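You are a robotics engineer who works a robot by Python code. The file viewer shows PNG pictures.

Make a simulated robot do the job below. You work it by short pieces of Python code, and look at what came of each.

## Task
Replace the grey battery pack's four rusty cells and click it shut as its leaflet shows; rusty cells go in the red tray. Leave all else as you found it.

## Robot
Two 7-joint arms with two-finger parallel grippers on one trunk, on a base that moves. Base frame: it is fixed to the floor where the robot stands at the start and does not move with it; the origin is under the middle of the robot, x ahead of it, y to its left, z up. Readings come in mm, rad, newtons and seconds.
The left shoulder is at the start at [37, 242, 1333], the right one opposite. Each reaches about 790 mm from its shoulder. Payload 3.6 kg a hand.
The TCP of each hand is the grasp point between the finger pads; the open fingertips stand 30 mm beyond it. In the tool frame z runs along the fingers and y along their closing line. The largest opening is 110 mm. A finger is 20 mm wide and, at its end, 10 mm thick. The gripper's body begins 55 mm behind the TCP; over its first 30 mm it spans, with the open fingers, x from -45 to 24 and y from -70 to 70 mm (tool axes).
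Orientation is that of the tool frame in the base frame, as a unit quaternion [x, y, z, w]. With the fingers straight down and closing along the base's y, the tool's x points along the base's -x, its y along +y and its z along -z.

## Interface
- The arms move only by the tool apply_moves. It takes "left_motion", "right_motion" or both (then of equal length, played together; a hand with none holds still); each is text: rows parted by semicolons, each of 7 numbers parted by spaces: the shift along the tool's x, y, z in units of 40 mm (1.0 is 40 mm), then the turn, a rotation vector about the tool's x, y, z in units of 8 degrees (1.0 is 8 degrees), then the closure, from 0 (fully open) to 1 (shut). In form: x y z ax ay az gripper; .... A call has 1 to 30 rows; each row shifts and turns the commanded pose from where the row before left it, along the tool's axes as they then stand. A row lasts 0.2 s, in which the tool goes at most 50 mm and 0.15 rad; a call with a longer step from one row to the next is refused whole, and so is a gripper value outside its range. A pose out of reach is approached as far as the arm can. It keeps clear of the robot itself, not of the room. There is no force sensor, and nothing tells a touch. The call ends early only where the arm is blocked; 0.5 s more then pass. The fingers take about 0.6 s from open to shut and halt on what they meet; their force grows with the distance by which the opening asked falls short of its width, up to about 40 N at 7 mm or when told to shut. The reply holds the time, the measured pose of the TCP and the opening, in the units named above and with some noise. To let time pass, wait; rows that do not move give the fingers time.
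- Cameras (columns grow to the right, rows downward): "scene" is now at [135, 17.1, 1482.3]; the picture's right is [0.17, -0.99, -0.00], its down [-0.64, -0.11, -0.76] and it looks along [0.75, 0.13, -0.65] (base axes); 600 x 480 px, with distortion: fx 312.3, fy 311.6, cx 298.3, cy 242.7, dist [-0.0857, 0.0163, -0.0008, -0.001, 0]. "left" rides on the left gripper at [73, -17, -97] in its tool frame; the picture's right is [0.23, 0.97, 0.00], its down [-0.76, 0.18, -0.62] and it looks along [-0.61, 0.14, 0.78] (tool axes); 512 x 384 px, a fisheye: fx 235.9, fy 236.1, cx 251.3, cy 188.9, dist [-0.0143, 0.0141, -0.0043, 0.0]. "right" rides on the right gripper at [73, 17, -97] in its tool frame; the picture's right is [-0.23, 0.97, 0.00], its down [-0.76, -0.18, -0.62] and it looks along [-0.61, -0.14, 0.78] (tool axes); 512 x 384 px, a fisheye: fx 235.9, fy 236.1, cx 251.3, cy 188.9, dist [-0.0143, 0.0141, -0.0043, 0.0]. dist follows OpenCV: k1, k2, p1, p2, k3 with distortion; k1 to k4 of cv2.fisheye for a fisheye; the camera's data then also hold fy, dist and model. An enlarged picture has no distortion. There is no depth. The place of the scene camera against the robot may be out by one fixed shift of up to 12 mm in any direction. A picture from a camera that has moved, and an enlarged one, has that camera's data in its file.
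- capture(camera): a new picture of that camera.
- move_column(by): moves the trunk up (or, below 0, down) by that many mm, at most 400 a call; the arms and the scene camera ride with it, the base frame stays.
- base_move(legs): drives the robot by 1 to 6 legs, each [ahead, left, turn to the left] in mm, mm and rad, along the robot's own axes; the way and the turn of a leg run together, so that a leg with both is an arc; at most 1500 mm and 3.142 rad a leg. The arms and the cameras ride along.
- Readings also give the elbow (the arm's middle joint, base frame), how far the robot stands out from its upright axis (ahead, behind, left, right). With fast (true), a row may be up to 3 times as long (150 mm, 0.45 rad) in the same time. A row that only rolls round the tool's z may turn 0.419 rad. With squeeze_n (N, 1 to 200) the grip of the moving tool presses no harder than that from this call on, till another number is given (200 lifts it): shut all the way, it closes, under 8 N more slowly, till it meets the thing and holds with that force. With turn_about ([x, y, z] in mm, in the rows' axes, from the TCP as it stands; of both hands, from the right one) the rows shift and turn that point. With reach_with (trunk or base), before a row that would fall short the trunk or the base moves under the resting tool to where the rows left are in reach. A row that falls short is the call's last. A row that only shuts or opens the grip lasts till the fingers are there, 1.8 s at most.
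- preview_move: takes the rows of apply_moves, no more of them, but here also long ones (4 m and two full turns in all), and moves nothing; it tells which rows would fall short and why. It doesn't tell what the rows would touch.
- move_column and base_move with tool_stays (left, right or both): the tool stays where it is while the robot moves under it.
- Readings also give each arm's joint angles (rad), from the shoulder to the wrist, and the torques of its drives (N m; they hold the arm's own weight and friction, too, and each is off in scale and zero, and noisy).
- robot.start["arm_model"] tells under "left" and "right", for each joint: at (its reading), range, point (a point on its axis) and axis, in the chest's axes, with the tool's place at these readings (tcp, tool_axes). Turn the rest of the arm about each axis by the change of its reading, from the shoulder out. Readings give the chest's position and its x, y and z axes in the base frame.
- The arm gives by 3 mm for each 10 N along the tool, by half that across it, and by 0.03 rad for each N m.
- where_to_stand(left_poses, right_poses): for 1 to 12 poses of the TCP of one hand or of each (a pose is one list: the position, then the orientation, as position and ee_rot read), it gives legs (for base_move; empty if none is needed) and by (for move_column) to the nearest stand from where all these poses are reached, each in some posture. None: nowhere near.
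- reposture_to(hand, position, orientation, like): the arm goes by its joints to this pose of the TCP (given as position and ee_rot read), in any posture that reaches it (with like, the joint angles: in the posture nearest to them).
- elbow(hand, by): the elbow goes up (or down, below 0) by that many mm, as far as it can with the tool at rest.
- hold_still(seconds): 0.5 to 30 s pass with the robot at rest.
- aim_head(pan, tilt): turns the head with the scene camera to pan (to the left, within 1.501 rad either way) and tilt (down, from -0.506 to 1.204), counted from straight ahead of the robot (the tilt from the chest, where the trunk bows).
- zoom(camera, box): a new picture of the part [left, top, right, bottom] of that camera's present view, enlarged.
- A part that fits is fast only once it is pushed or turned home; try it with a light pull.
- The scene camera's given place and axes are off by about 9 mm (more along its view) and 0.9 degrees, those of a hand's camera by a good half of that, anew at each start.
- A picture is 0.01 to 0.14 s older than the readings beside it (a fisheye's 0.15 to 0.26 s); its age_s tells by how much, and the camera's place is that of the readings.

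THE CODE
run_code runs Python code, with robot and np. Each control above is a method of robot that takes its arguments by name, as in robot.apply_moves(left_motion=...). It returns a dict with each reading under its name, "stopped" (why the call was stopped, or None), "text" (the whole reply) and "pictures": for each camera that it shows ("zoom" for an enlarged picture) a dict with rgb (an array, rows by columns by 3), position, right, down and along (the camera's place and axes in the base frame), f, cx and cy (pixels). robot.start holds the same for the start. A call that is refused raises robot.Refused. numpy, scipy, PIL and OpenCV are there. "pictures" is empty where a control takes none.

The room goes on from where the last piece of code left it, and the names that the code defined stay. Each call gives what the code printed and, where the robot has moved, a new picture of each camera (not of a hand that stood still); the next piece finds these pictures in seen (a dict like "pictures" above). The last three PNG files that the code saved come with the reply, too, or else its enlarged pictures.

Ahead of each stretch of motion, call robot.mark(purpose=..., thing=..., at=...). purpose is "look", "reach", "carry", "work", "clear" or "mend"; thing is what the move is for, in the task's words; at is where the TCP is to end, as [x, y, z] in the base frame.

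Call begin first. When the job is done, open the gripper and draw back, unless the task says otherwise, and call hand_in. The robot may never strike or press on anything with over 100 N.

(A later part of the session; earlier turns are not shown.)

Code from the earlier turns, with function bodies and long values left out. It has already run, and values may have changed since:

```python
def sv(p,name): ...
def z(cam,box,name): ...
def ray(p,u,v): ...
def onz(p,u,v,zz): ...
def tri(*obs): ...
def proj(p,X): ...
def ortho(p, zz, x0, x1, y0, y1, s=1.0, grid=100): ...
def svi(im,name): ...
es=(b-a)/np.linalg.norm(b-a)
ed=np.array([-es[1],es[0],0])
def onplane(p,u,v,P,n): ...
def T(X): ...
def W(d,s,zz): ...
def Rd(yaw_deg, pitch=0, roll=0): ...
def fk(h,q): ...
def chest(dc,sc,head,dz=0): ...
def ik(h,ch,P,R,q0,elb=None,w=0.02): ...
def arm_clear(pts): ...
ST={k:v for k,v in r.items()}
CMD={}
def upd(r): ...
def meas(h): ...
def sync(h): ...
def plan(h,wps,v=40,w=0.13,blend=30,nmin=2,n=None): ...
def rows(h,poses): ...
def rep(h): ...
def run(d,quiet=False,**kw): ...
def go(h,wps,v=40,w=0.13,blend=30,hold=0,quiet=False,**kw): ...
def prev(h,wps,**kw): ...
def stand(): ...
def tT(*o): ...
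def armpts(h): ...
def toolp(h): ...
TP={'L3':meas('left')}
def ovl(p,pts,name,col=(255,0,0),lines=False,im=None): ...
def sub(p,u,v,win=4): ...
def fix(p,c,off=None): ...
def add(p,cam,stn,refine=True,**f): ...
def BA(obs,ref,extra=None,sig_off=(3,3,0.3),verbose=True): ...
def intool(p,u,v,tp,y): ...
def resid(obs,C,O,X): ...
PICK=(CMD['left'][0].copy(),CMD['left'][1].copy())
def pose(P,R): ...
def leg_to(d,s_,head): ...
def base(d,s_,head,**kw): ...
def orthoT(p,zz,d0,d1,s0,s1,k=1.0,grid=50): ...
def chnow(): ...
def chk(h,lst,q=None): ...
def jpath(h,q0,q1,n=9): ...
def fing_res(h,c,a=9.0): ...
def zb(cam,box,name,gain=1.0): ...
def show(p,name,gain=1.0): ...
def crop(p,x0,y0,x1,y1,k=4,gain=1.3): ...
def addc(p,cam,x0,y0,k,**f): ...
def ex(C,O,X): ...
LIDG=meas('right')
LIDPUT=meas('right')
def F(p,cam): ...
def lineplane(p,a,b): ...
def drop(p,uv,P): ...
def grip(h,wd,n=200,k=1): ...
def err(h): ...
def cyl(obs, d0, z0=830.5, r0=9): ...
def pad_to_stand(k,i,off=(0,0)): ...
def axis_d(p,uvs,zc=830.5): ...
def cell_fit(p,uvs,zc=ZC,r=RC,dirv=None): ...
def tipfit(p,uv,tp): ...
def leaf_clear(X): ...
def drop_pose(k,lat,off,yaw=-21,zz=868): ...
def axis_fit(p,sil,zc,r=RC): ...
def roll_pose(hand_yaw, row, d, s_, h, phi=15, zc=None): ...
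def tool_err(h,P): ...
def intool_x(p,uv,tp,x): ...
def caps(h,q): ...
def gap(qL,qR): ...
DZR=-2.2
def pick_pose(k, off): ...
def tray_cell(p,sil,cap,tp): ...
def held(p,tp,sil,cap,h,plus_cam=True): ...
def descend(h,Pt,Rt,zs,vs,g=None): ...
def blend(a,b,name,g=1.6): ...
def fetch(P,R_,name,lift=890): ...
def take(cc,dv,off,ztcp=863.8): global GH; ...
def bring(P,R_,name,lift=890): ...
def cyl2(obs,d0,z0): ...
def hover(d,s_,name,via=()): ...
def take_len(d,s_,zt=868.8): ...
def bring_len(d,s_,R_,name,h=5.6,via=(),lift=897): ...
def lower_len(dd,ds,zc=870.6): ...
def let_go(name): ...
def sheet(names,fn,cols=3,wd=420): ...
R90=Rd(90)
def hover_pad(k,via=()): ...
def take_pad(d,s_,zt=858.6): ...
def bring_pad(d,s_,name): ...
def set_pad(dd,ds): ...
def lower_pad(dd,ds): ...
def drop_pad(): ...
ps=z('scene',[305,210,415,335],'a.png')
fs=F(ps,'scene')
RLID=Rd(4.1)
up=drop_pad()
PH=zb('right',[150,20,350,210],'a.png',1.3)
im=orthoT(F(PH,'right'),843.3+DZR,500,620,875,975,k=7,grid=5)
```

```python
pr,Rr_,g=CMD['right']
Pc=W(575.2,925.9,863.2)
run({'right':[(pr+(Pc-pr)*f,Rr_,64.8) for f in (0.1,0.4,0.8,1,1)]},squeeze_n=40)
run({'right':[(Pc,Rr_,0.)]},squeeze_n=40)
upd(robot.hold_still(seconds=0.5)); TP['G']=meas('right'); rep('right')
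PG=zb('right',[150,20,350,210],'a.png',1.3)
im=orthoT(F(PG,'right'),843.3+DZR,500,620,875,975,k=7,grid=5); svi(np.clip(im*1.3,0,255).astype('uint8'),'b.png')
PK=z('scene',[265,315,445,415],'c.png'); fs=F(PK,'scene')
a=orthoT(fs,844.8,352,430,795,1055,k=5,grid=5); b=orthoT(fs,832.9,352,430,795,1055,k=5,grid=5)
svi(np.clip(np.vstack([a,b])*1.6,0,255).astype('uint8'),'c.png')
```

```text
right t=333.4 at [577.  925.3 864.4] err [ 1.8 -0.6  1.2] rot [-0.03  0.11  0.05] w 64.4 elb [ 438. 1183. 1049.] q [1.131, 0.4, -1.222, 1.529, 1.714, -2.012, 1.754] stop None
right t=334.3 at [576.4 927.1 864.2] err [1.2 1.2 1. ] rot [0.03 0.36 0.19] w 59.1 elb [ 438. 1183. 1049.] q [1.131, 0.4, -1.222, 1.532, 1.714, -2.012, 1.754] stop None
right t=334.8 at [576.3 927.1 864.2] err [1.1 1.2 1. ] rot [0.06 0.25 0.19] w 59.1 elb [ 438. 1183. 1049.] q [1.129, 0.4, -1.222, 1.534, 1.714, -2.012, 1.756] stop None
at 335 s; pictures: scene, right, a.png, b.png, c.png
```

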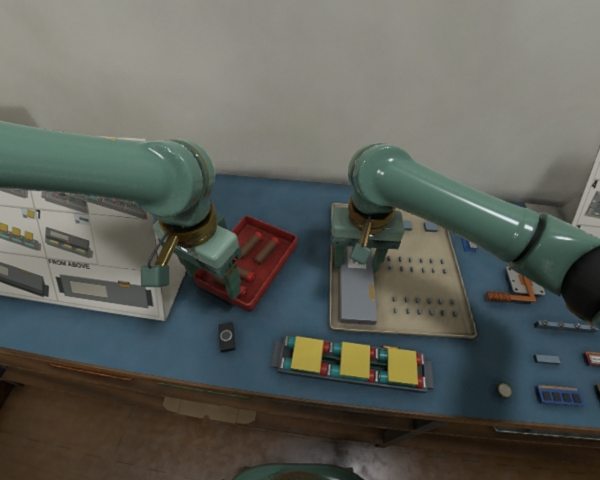

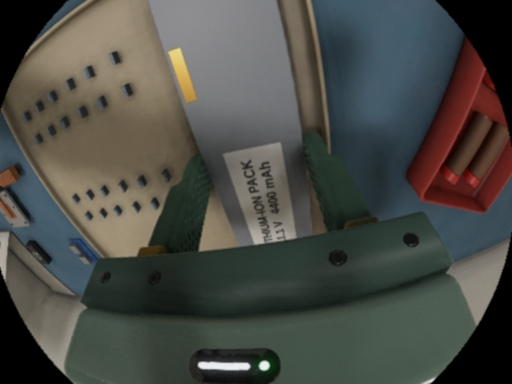

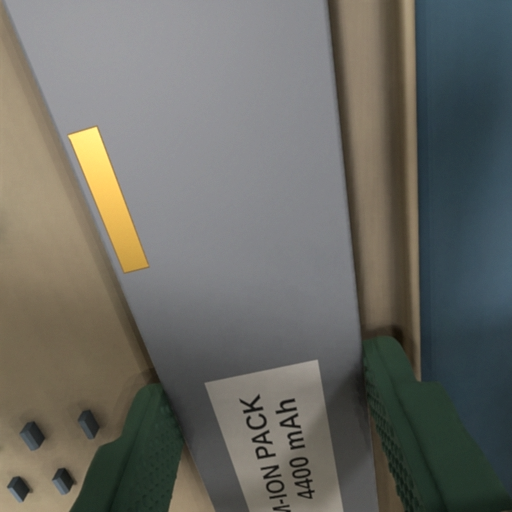

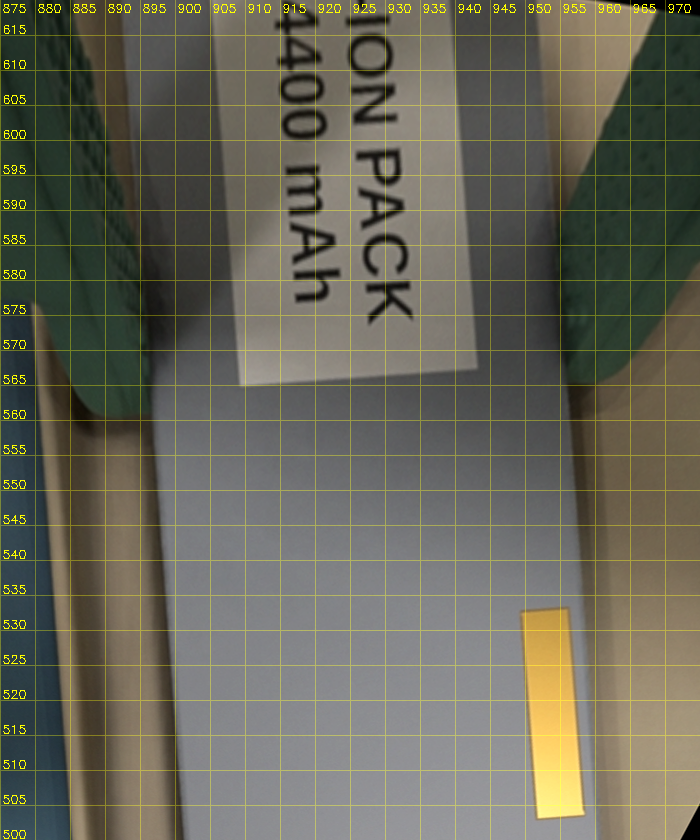

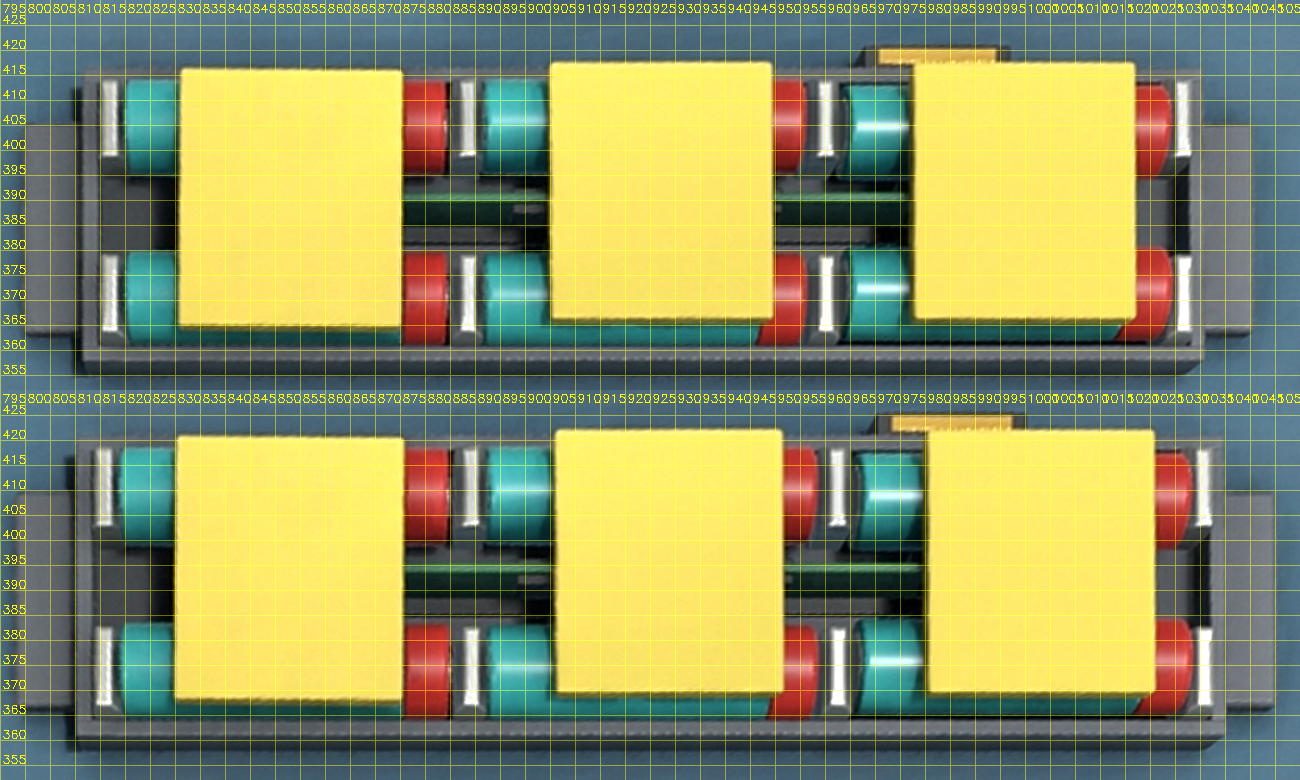

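```python
sgn=np.sign(R90[:,1]@ed)
def lid_pose(dfar,s_,zfar,phi,yaw=90):
    """far skirt's inner lower edge at (dfar,zfar); phi>0: far side low"""
    R_=Rd(yaw,0,phi*sgn); up_=-R_[:,2]; ac=R_[:,1]*sgn
    return W(dfar,s_,zfar)-27*ac+39*up_,R_
DC,SC=391.7,925.6
P1,R1_=lid_pose(DC+27+2.5,SC,850,8); print(T(P1).round(1), T(R1_[:,1]*sgn).round(3))
ch=chnow(); chk('right',[(W(480,926,900),Rd(47)),(P1,R1_),lid_pose(DC+26,SC,840,8)])
```

```text
[399.9 925.6 892.4] [ 0.99  0.   -0.14]
right [480. 926. 900.] e 0.0 elb [ 432. 1209. 1054.] [ 1.13  0.5  -1.29  1.97  1.86 -2.16  1.43]
right [400. 926. 892.] e 0.0 elb [ 415. 1210. 1028.] [ 1.02  0.49 -1.29  2.13  1.98 -2.26  0.9 ]
right [396. 926. 882.] e 0.0 elb [ 409. 1210. 1020.] [ 0.99  0.49 -1.29  2.12  1.94 -2.25  0.88]
at 335 s; pictures: none, as the robot has not moved
```

```python
robot.mark(purpose='carry',thing='lid onto pack',at=list(W(DC,SC,872)))
go('right',[(W(575.2,925.9,892),),(W(545,926,902),Rd(16)),(P1+W(6,0,9),R1_),(P1+[0,0,-1],)],v=30,w=0.12,blend=12,hold=1)
upd(robot.hold_still(seconds=0.5)); rep('right')
def lid_look():
    global ZL_,ZR_,ZH_
    ZL_=zb('scene',[262,320,342,390],'a.png',1.6); ZR_=zb('scene',[365,335,445,405],'b.png',1.6); ZH_=zb('right',[130,0,350,200],'c.png',1.5)
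lid_look()
```

```text
right t=338.2 at [401.9 925.6 892.6] err [ 2.  -0.   1.2] rot [-0.09  0.08  0.2 ] w 59.1 elb [ 411. 1211. 1025.] q [1.011, 0.487, -1.267, 2.122, 1.997, -2.29, 0.904] stop None
right t=338.7 at [401.1 927.1 892. ] err [1.2 1.5 0.6] rot [-0.1   0.08  0.04] w 59.1 elb [ 411. 1207. 1025.] q [1.009, 0.487, -1.267, 2.124, 1.993, -2.29, 0.908] stop None
at 339 s; pictures: scene, right, a.png, b.png, c.png
```

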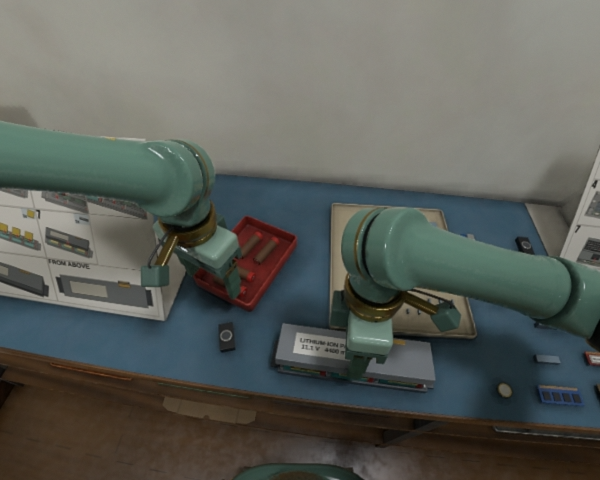

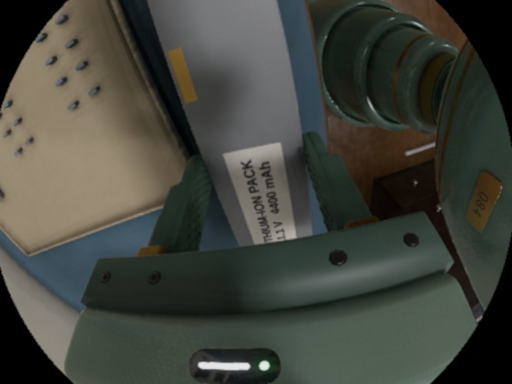

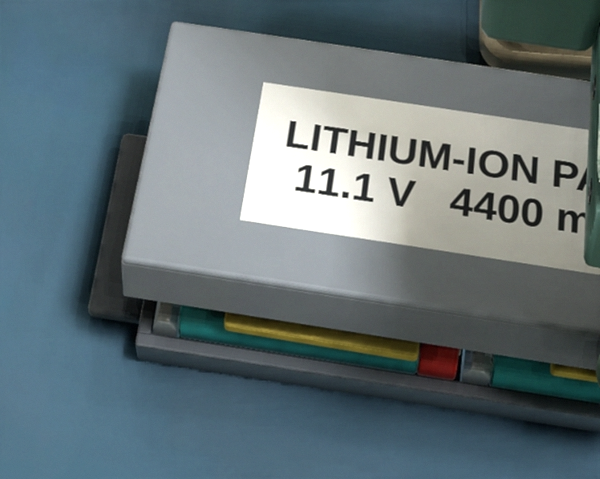

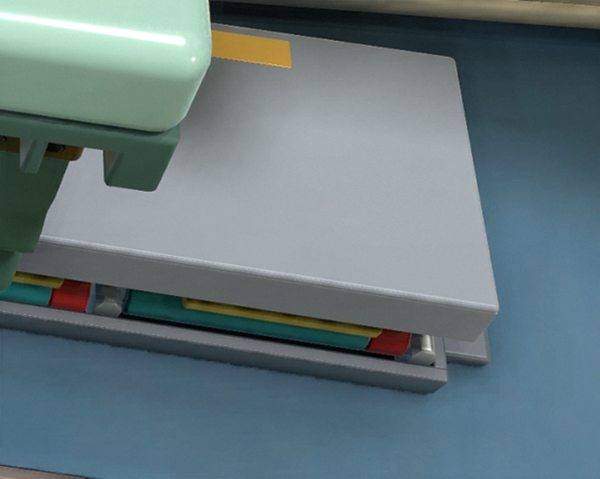

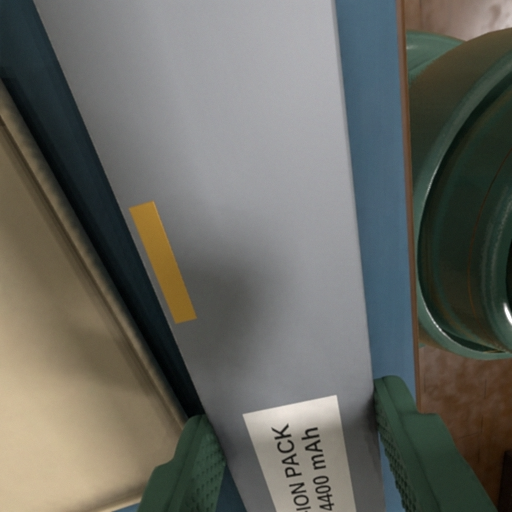

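```python
fl,fr=F(ZL_,'scene'),F(ZR_,'scene')
def lid_pts():
    p_,R_=meas('right'); up_=-R_[:,2]; ac=R_[:,1]*sgn; al=np.cross(ac,up_); al*=np.sign(al@es)
    c=p_-39*up_+al*0.8
    return {k:c+ac*a*29.6+al*b*114.3+up_*h for k,(a,b,h) in dict(nbl=(-1,-1,0),nbr=(-1,1,0),ntl=(-1,-1,18),ntr=(-1,1,18),ftl=(1,-1,18),ftr=(1,1,18)).items()}
LP=lid_pts()
print('base L',T(onz(fl,137,333,832.9)).round(1),'R',T(onz(fr,447,381,832.9)).round(1))
print('base foot L',T(onz(fl,137,360,822.5)).round(1),'R',T(onz(fr,433,393,822.5)).round(1))
for k,f_,uv in (('nbl',fl,(123,296)),('ntl',fl,(122,261)),('ftl',fl,(172,21)),('nbr',fr,(476,340)),('ntr',fr,(498,311)),('ftr',fr,(455,58))):
    print(k,T(onz(f_,*uv,LP[k][2])).round(1),'by arm',T(LP[k]).round(1))
```

```text
base L [363.6 810.3 832.9] R [ 361.3 1040.   832.9]
base foot L [360.3 810.3 822.5] R [ 360.8 1040.1  822.5]
nbl [364.5 808.3 857.5] by arm [366.2 813.7 857.5]
ntl [366.7 808.8 875.3] by arm [368.8 813.6 875.3]
ftl [425.9 808.7 866.9] by arm [427.4 813.6 866.9]
nbr [ 364.5 1038.5  857.7] by arm [ 366.4 1042.3  857.7]
ntr [ 366.2 1037.3  875.5] by arm [ 369.  1042.2  875.5]
ftr [ 425.1 1037.6  867.2] by arm [ 427.6 1042.2  867.2]
at 339 s; pictures: none, as the robot has not moved
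```

```python
SC2=SC+2.0
Pa,Ra=lid_pose(421.2,SC2,841.5,8); Pb,Rb=lid_pose(417.2,SC2,839.8,8)
go('right',[(Pa,Ra),(Pb,Rb)],v=4,blend=1,hold=1)
upd(robot.hold_still(seconds=0.5)); rep('right'); lid_look()
```

```text
right t=340.0 at [397.  927.6 882.9] err [ 1.2 -0.   0.7] rot [-0.1   0.08  0.04] w 59.1 elb [ 404. 1211. 1016.] q [0.979, 0.492, -1.271, 2.126, 1.957, -2.279, 0.892] stop None
right t=340.5 at [397.  927.5 882.9] err [ 1.1 -0.1  0.7] rot [-0.1   0.08  0.04] w 59.1 elb [ 408. 1213. 1017.] q [0.979, 0.492, -1.271, 2.126, 1.957, -2.279, 0.892] stop None
at 341 s; pictures: scene, right, a.png, b.png, c.png
```

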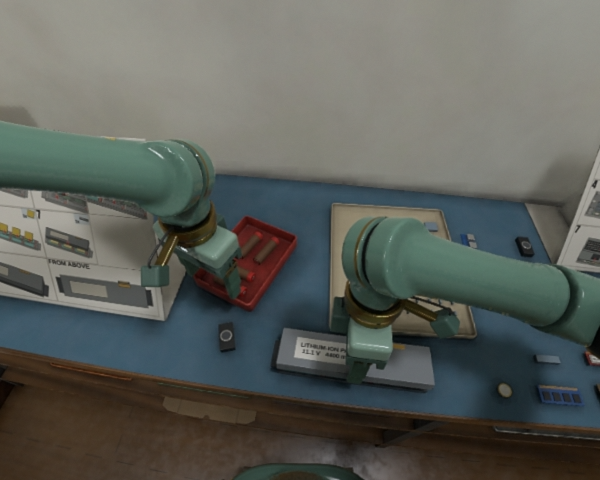

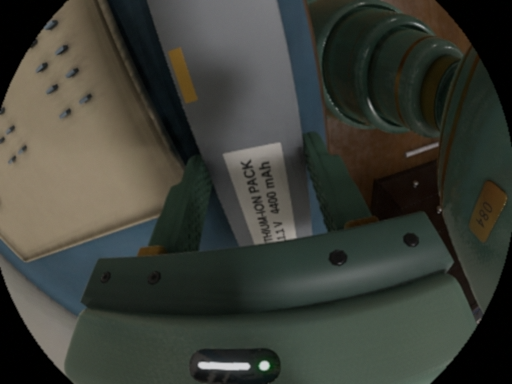

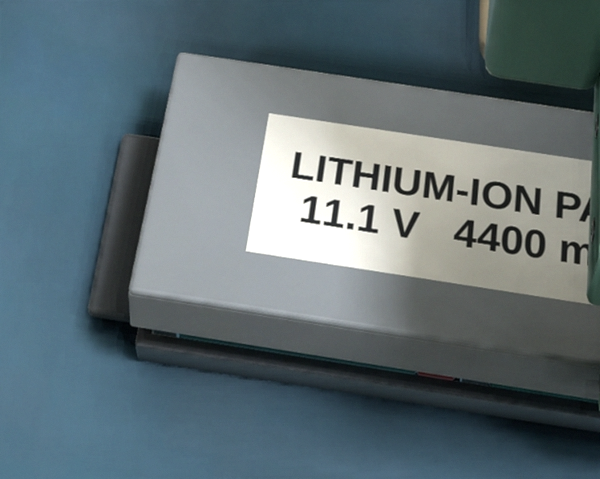

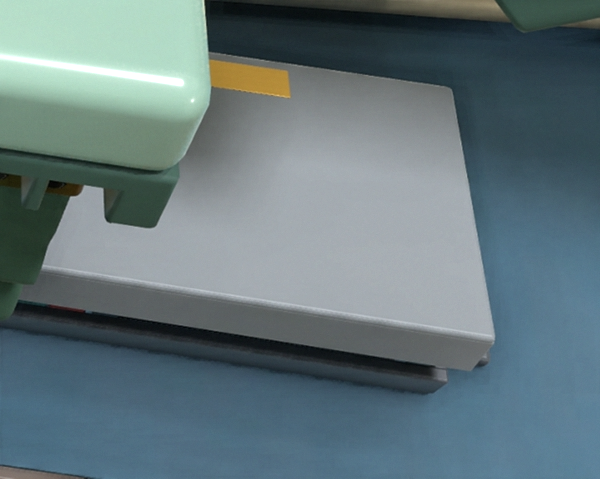

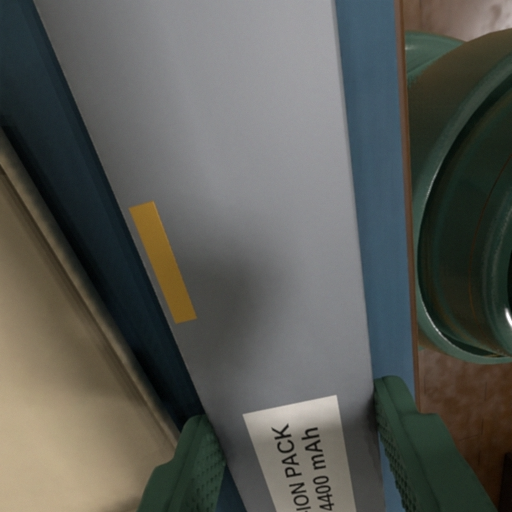

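```python
fl,fr=F(ZL_,'scene'),F(ZR_,'scene'); LP=lid_pts()
print('base foot L',T(onz(fl,137,360,822.5)).round(1),'R',T(onz(fr,433,393,822.5)).round(1))
for k,f_,uv in (('nbl',fl,(130,326)),('ntl',fl,(129.5,293)),('ftl',fl,(179,52)),('nbr',fr,(471,371)),('ntr',fr,(494,341)),('ftr',fr,(452,88))):
    print(k,T(onz(f_,*uv,LP[k][2])).round(1),'by arm',T(LP[k]).round(1))
```

```text
base foot L [360.3 810.3 822.5] R [ 360.8 1040.1  822.5]
nbl [360.8 810.1 848.4] by arm [362.1 814.  848.4]
ntl [362.9 810.6 866.2] by arm [364.6 814.  866.2]
ftl [422.2 810.7 857.8] by arm [423.3 814.  857.8]
nbr [ 360.2 1040.   848.6] by arm [ 362.3 1042.6  848.6]
ntr [ 362.4 1039.2  866.4] by arm [ 364.8 1042.6  866.4]
ftr [ 421.3 1039.5  858.1] by arm [ 423.4 1042.6  858.1]
at 341 s; pictures: none, as the robot has not moved
```

```python
Pc_,Rc_=lid_pose(417.2,SC2,839.2,0); Pd_,_=lid_pose(418.9,SC2+0.1,837.8,0); Pe_,_=lid_pose(418.9,SC2+0.1,832.4,0)
Pm_,Rm_=lid_pose(417.2,SC2,839.5,4)
go('right',[(Pm_,Rm_),(Pc_,Rc_),(Pd_,),(Pe_,)],v=3,w=0.04,blend=0.6,hold=1)
upd(robot.hold_still(seconds=0.5)); rep('right'); lid_look()
```

```text
right t=342.4 at [392.7 928.  875. ] err [0.8 0.3 3.6] rot [-0.19  0.13  0.23] w 59.1 elb [ 401. 1213. 1011.] q [0.949, 0.49, -1.323, 2.199, 1.787, -2.299, 0.951] stop None
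right t=342.9 at [392.7 928.  875. ] err [0.8 0.3 3.6] rot [-0.19  0.13  0.23] w 59.1 elb [ 401. 1213. 1011.] q [0.949, 0.49, -1.325, 2.201, 1.787, -2.299, 0.951] stop None
at 343 s; pictures: scene, right, a.png, b.png, c.png
```

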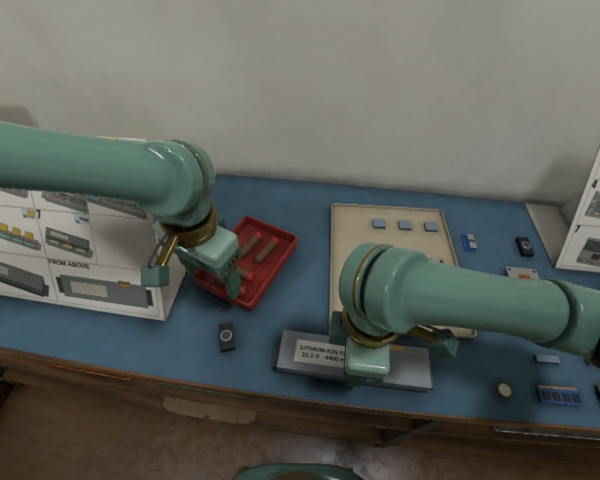

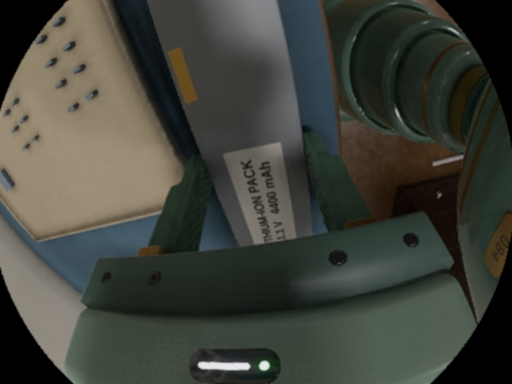

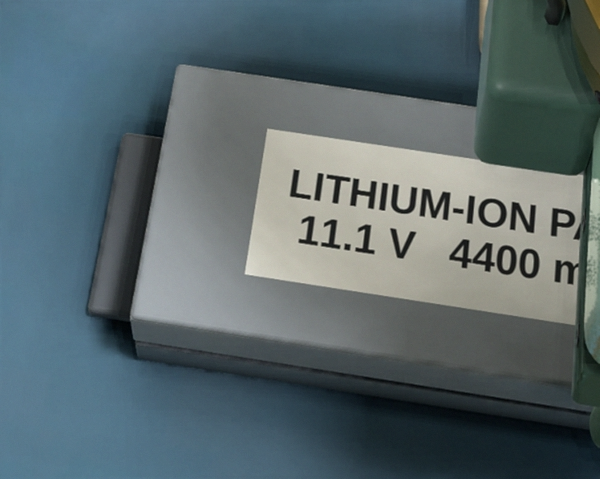

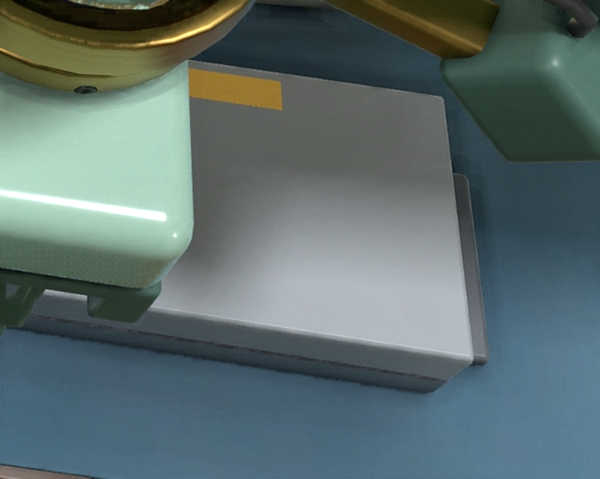

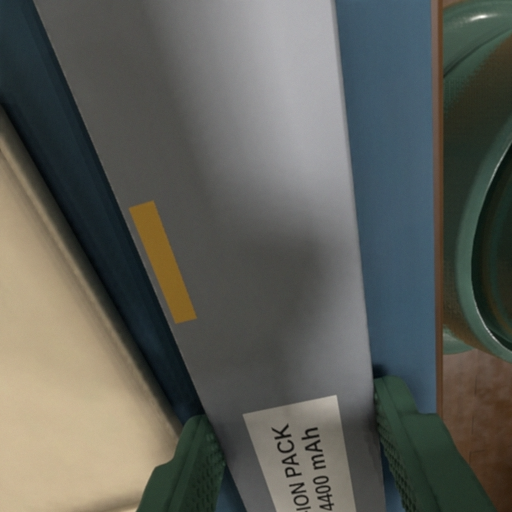

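```python
fl,fr=F(ZL_,'scene'),F(ZR_,'scene'); LP=lid_pts()
print('base foot L',T(onz(fl,136.5,360,822.5)).round(1),'R',T(onz(fr,432,393,822.5)).round(1))
for k,f_,uv in (('nbl',fl,(133,340)),('ntl',fl,(130.5,317)),('ftl',fl,(177,64)),('nbr',fr,(449,379)),('ntr',fr,(473,360)),('ftr',fr,(443,97))):
    print(k,T(onz(f_,*uv,LP[k][2])).round(1),'by arm',T(LP[k]).round(1))
print(ST['right_joint torques'] if 'right_joint torques' in ST else [k for k in ST if 'right' in k])
a=zb('scene',[268,356,308,388],'a.png',1.9); b=zb('scene',[402,370,442,402],'b.png',1.9)
```

```text
base foot L [360.1 810.2 822.5] R [ 360.6 1040.   822.5]
nbl [361.  810.  835.8] by arm [362.5 814.7 835.8]
ntl [361.1 810.5 853.8] by arm [362.6 814.6 853.8]
ftl [420.7 810.3 853.6] by arm [421.8 814.4 853.6]
nbr [ 360.7 1039.4  836.4] by arm [ 363.4 1043.3  836.4]
ntr [ 360.9 1038.7  854.4] by arm [ 363.5 1043.2  854.4]
ftr [ 420.1 1038.6  854.2] by arm [ 422.7 1043.   854.2]
[10.24, 0.29, 1.53, 1.19, -0.05, -0.09, -0.04]
at 343 s; pictures: a.png, b.png
```

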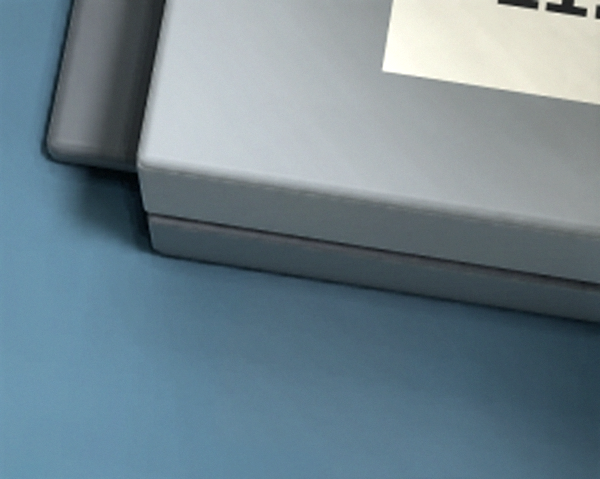

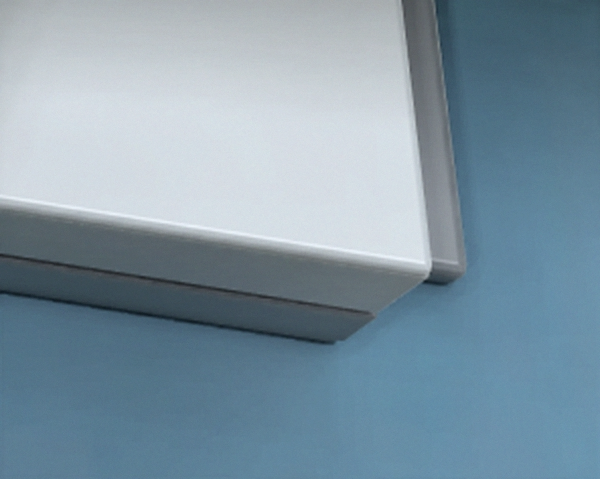

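```python
robot.mark(purpose='work',thing='press the lid home',at=list(Pe_))
TQ0=np.array(ST['right_joint torques'])
go('right',[(Pe_+[0,0,-9],)],v=2.2,hold=2)
print(np.array(ST['right_joint torques'])-TQ0)
upd(robot.hold_still(seconds=0.5)); rep('right')
a=zb('scene',[268,356,308,388],'a.png',1.9); b=zb('scene',[402,370,442,402],'b.png',1.9); c=zb('right',[130,0,350,200],'c.png',1.5)
```

```text
right t=344.6 at [392.5 927.9 872.9] err [ 0.6  0.2 10.5] rot [-0.16 -0.03  0.23] w 59.1 elb [ 398. 1212. 1008.] q [0.929, 0.485, -1.306, 2.194, 1.785, -2.316, 0.946] stop None
[-5.07  1.23 -4.13 -3.69 -0.42  0.1  -0.02]
right t=345.1 at [392.5 927.9 872.9] err [ 0.6  0.2 10.5] rot [-0.16 -0.03  0.23] w 59.1 elb [ 398. 1212. 1008.] q [0.929, 0.485, -1.306, 2.194, 1.785, -2.318, 0.946] stop None
at 345 s; pictures: scene, a.png, b.png, c.png
```

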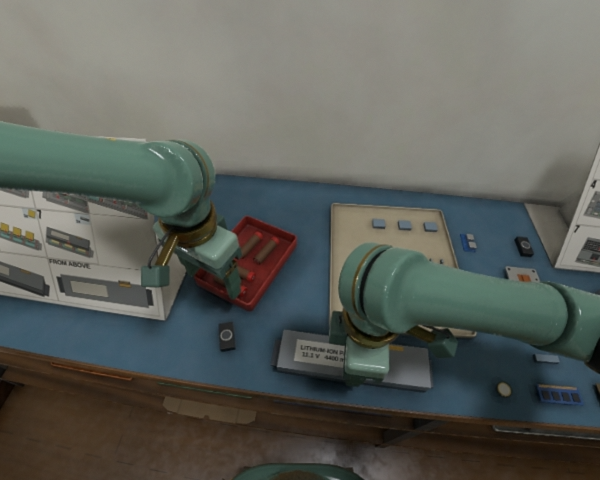

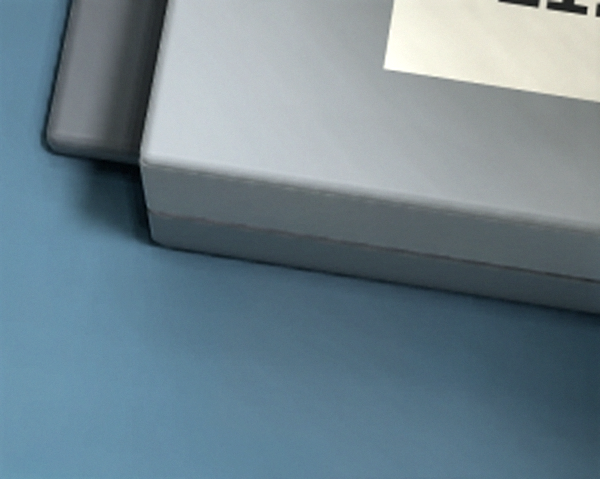

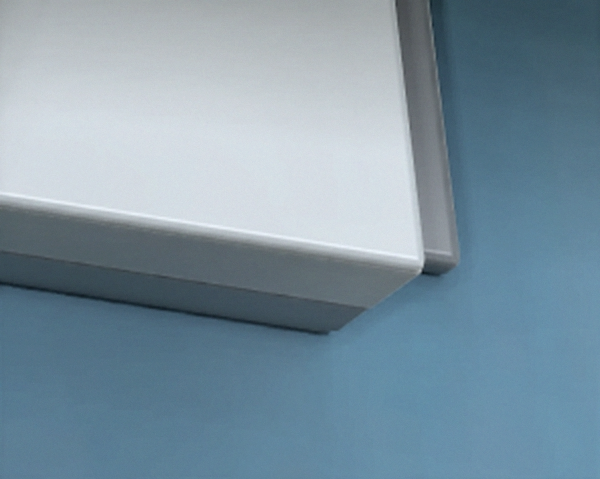

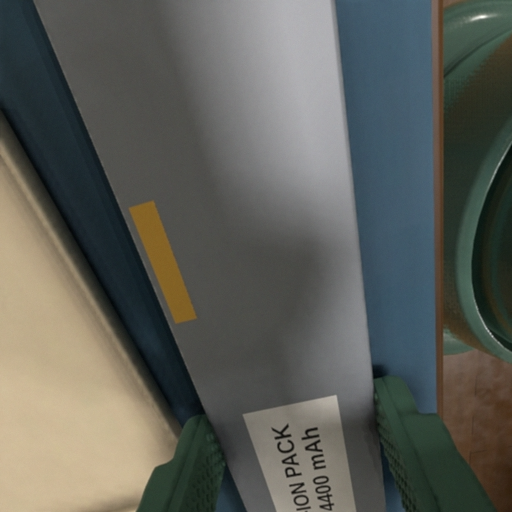

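```python
sheet(['C_S','D_S1','D_S2','E_S','F_S1','F_S2','J_S','K_S','L_S'],'a.png',cols=3,wd=420)
b=zb('scene',[265,315,445,415],'b.png',1.6)
c=zb('left',[0,0,512,384],'c.png',1.3)
```

```text
at 345 s; pictures: a.png, b.png, c.png
```

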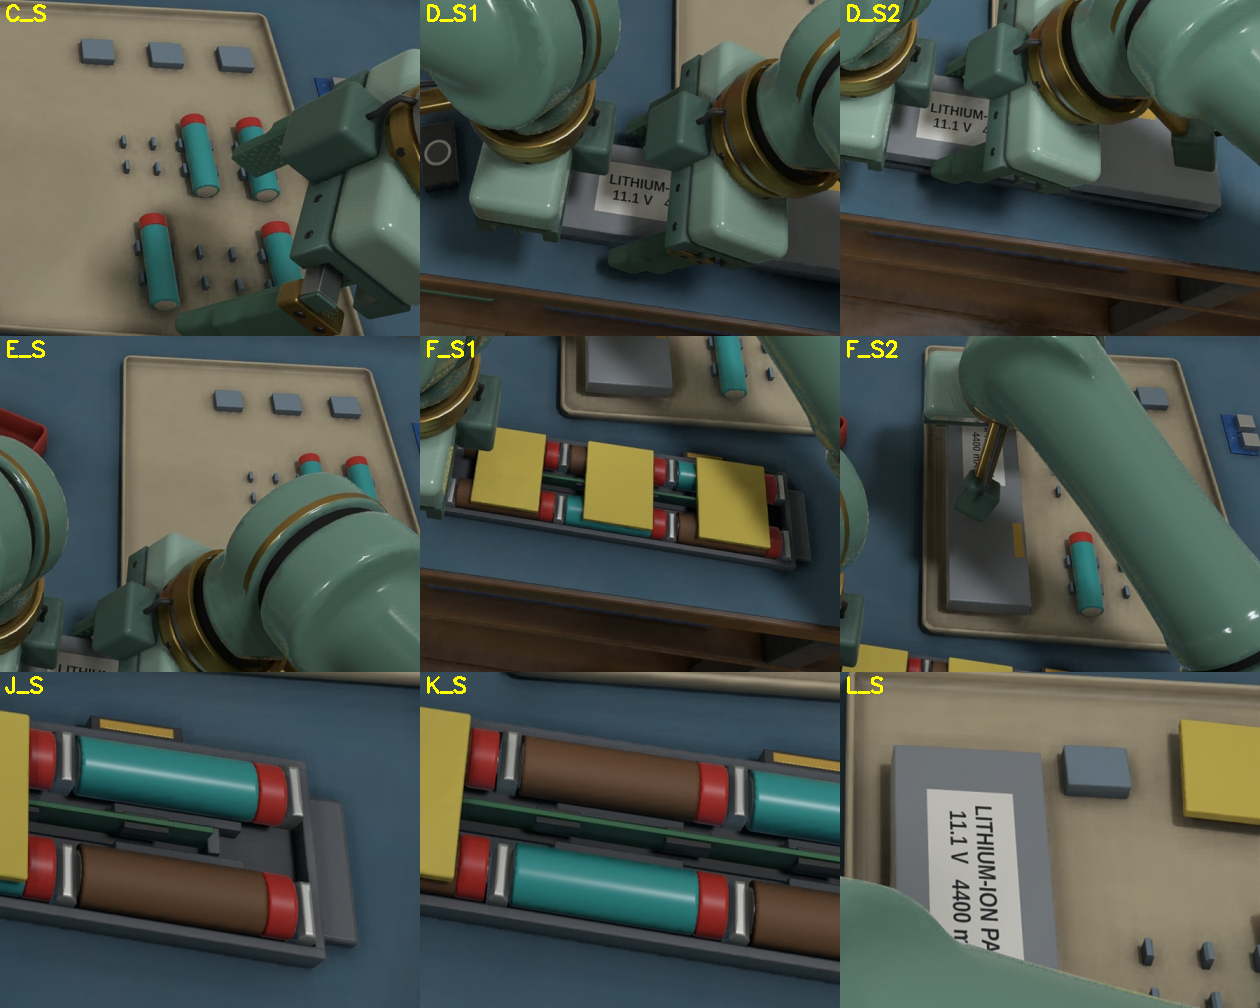

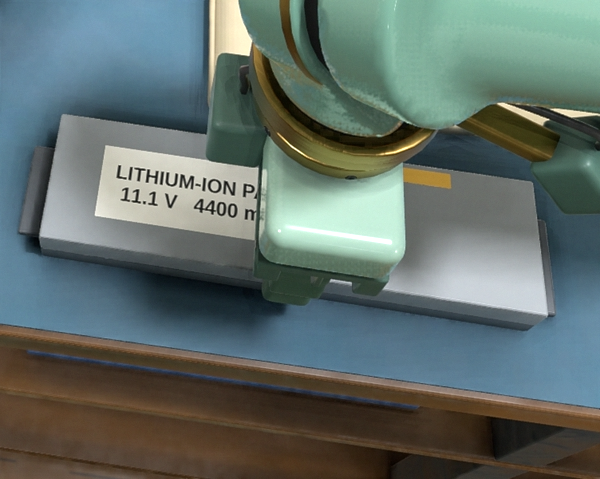

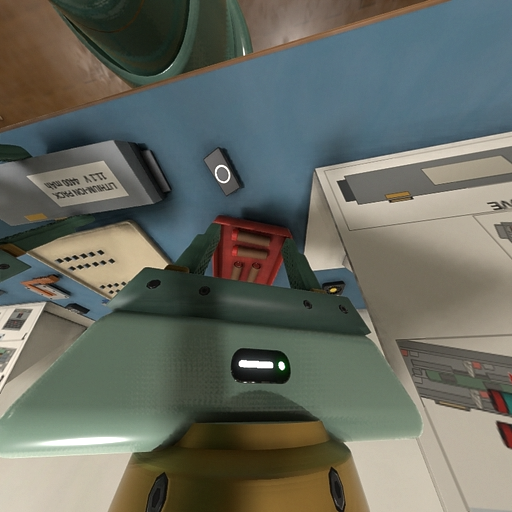

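```python
lp=robot.capture(camera='left')['pictures']['left']
uv=proj(F(lp,'left'),np.array([W(391,812,836)]))[0]; print(uv)
a=zb('left',[uv[0]-42,uv[1]-42,uv[0]+42,uv[1]+42],'a.png',1.8)
sheet(['ZL4','ZL5','ZL6','ZL7','ZH1','ZH3','A_S','A_S2','B_S2'],'b.png',cols=3,wd=420)
```

```text
[87.22 66.86]
at 345 s; pictures: a.png, b.png
```

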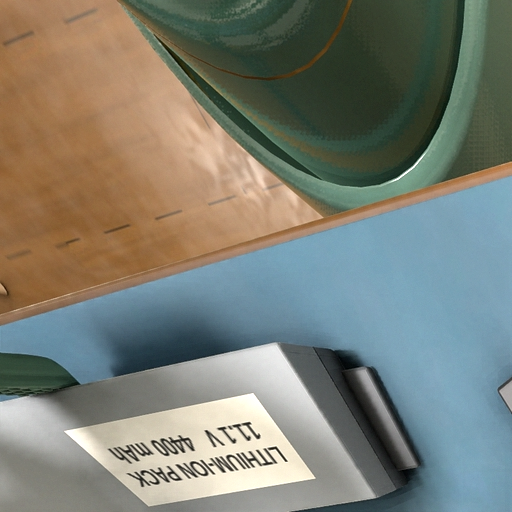

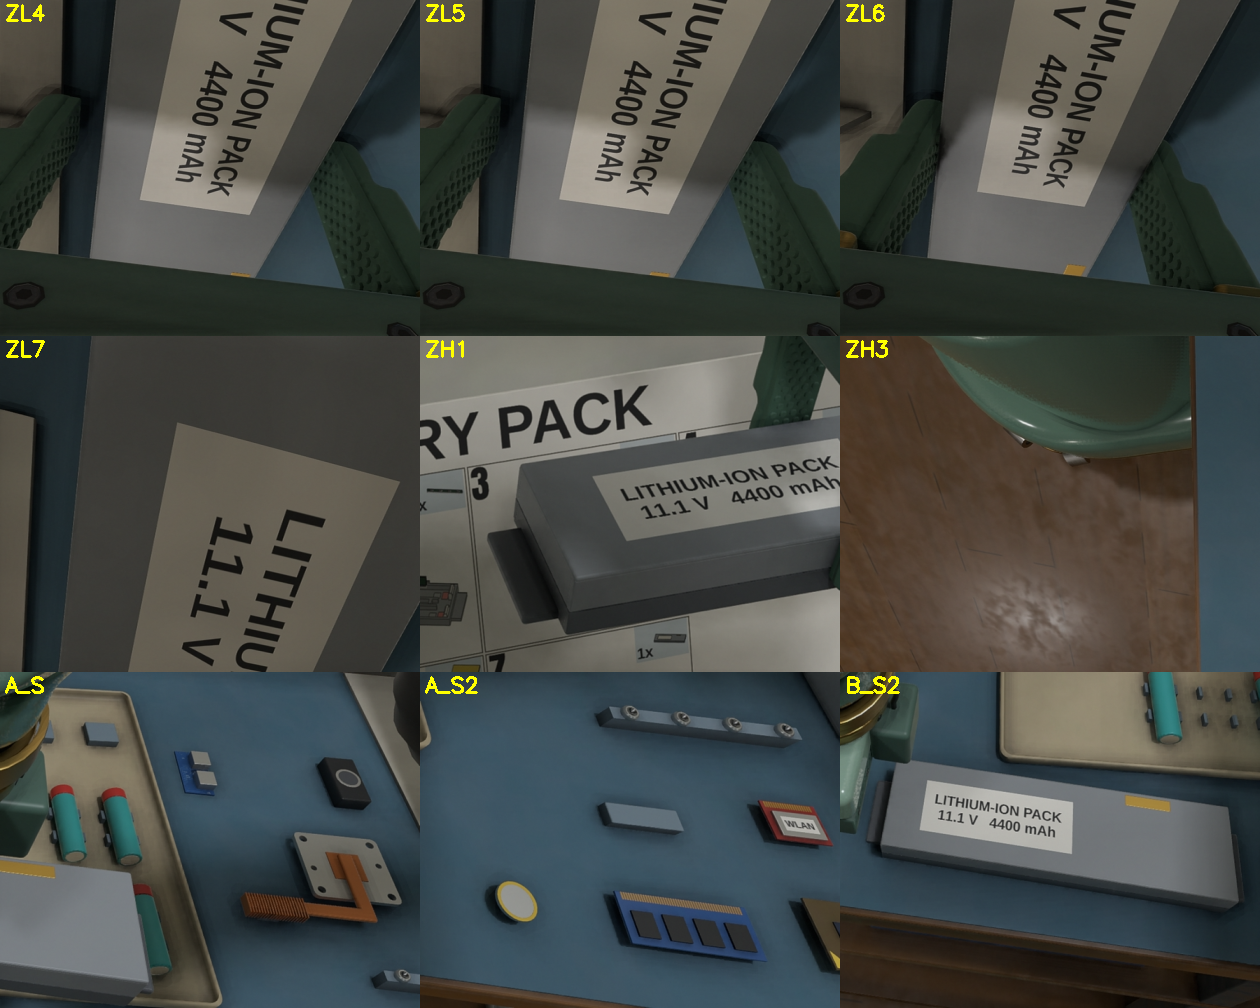

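```python
go('right',[(Pe_+[0,0,-15],)],v=2.0,hold=2)
print(np.array(ST['right_joint torques'])-TQ0)
upd(robot.hold_still(seconds=0.5)); rep('right')
a=zb('scene',[268,356,308,388],'a.png',1.9); b=zb('scene',[402,370,442,402],'b.png',1.9)
c=zb('left',[80,45,144,109],'c.png',1.8)
```

```text
right t=346.4 at [392.4 927.9 872.7] err [ 0.5  0.2 16.3] rot [ 0.03 -0.16  0.23] w 59.1 elb [ 398. 1212. 1008.] q [0.925, 0.487, -1.304, 2.194, 1.778, -2.314, 0.942] stop None
[-9.24  2.89 -7.25 -6.07 -0.56  0.28 -0.08]
right t=346.9 at [392.4 927.8 872.7] err [ 0.5  0.1 16.3] rot [ 0.03 -0.16  0.23] w 59.1 elb [ 398. 1212. 1008.] q [0.925, 0.487, -1.304, 2.194, 1.778, -2.314, 0.942] stop None
at 347 s; pictures: scene, a.png, b.png, c.png
```

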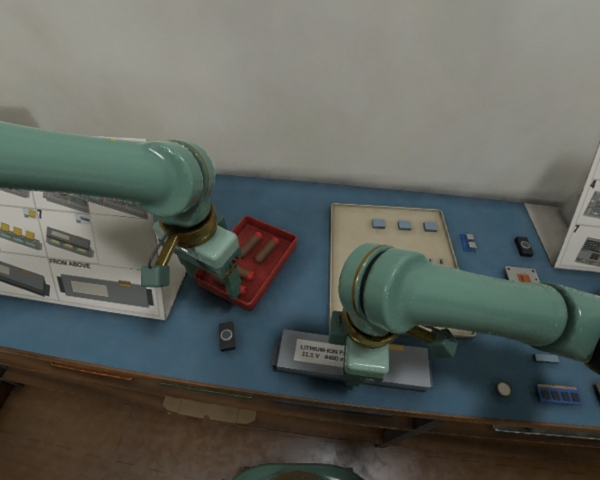

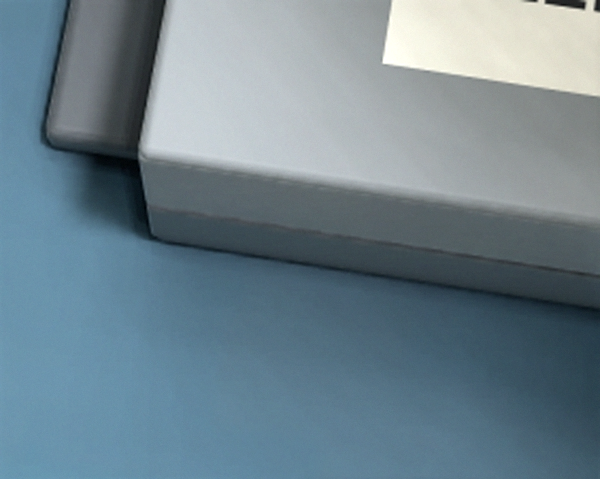

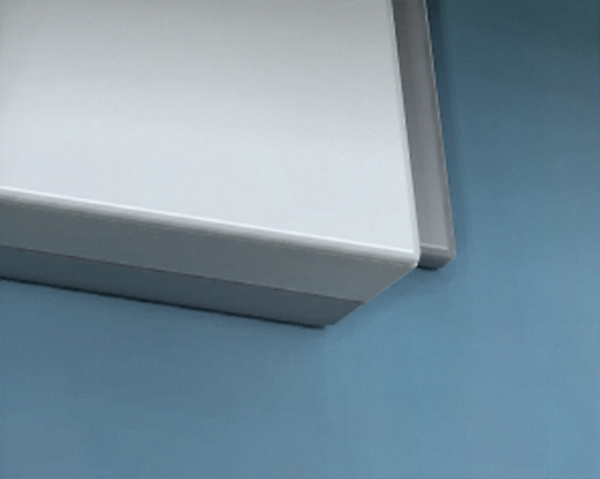

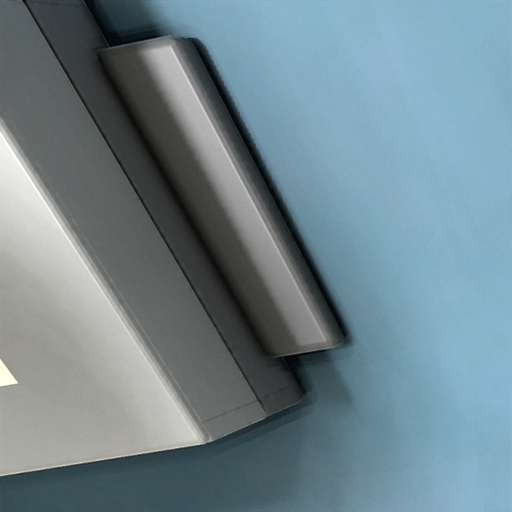

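```python
robot.mark(purpose='work',thing='light pull on the lid',at=list(Pe_+[0,0,9]))
go('right',[(Pe_+[0,0,9],)],v=5,hold=1)
upd(robot.hold_still(seconds=0.7)); rep('right'); print(np.array(ST['right_joint torques'])-TQ0)
a=zb('scene',[268,356,308,388],'a.png',1.9); b=zb('scene',[402,370,442,402],'b.png',1.9)
c=zb('left',[80,45,144,109],'c.png',1.8)
```

```text
right t=348.5 at [393.1 927.6 880.6] err [ 1.2 -0.1  0.2] rot [-0.03  0.16  0.23] w 59.1 elb [ 405. 1211. 1011.] q [0.965, 0.489, -1.321, 2.21, 1.817, -2.314, 0.976] stop None
right t=349.2 at [393.  927.5 880.5] err [ 1.1 -0.2  0.1] rot [-0.03  0.16  0.23] w 59.1 elb [ 405. 1211. 1011.] q [0.963, 0.489, -1.321, 2.21, 1.815, -2.314, 0.974] stop None
[ 2.2  -0.87  2.39  1.42  0.07 -0.11 -0.08]
at 349 s; pictures: scene, right, a.png, b.png, c.png
```

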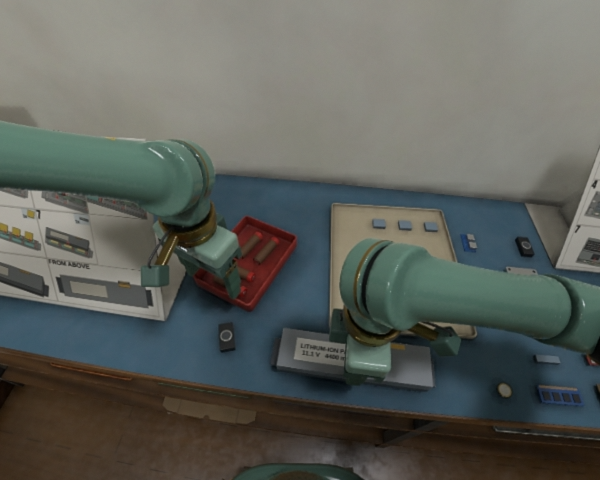

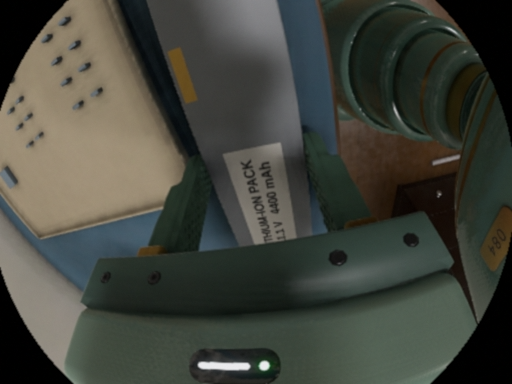

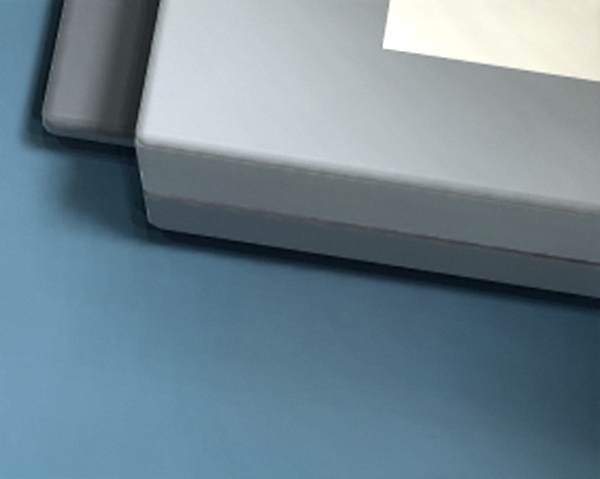

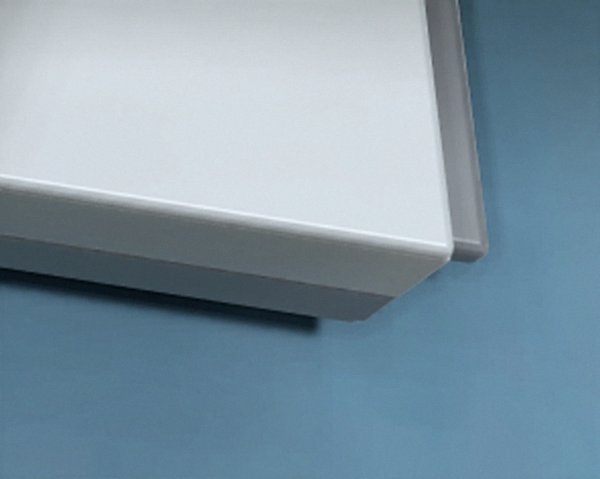

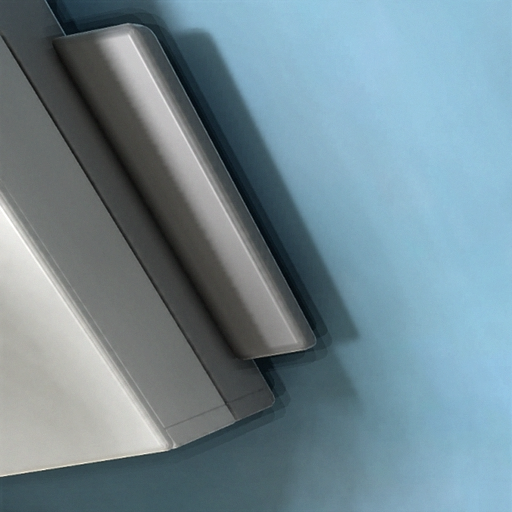

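```python
robot.mark(purpose='clear',thing='shut battery pack',at=list(Pe_+[0,0,35]))
go('right',[(Pe_+[0,0,-0.7],)],v=4,hold=1)
run({'right':[(CMD['right'][0],CMD['right'][1],76.)]*2},squeeze_n=200)
print('PICK',PICK)
for k,v in robot.start.items():
    if k not in ('pictures','text','arm_model'): print(k,v)
print(stand())
```

```text
right t=350.3 at [393.8 927.7 873.2] err [ 1.9 -0.   2.5] rot [0.   0.   0.07] w 59.1 elb [ 401. 1210. 1010.] q [0.939, 0.489, -1.318, 2.199, 1.777, -2.302, 0.948] stop None
right t=351.1 at [392.4 928.1 870.4] err [ 0.5  0.4 -0.3] rot [0.   0.   0.07] w 76.0 elb [ 398. 1212. 1009.] q [0.934, 0.489, -1.319, 2.199, 1.772, -2.3, 0.946] stop None
PICK (array([696.44,   3.71, 858.  ]), array([[-0.4 ,  0.92,  0.  ],
       [ 0.92,  0.4 ,  0.  ],
       [ 0.  ,  0.  , -1.  ]]))
stopped None
time_s 0.0
left_position [501.1, 272.4, 1046.2]
left_ee_rot [0.0, 1.0, 0.0, 0.0]
left_gripper_width 110.0
left_joint angles [0.976, 0.672, -0.885, 1.525, 1.845, -2.21, 1.412]
left_joint torques [19.19, 4.23, 6.93, 2.99, 0.07, -0.06, 0.05]
left_elbow [254.4, 417.5, 1190.5]
right_position [373.2, -554.7, 1051.1]
right_ee_rot [0.0, 1.0, 0.0, 0.0]
right_gripper_width 110.1
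right_joint angles [1.005, 0.056, 1.189, 1.56, 0.035, -2.452, -0.431]
right_joint torques [14.78, 4.21, -7.45, 2.33, 0.03, -0.2, -0.12]
right_elbow [296.3, -284.8, 1163.3]
trunk travel left (down, up) [-447.0, 316.0]
robot x, y, heading [-2.0, -4.5, -0.002]
stands out [552.0, 270.0, 497.0, 624.0]
chest position [18.0, -0.1, 1334.8]
chest axes [[0.9988, 0.0, -0.0485], [0.0, 1.0, 0.0], [0.0485, 0.0, 0.9988]]
head pan, tilt [0.168, 0.709]
(np.float64(71.03031423723193), np.float64(890.6653829914802), np.float64(7.994487106527542))
at 351 s; pictures: scene, right
```

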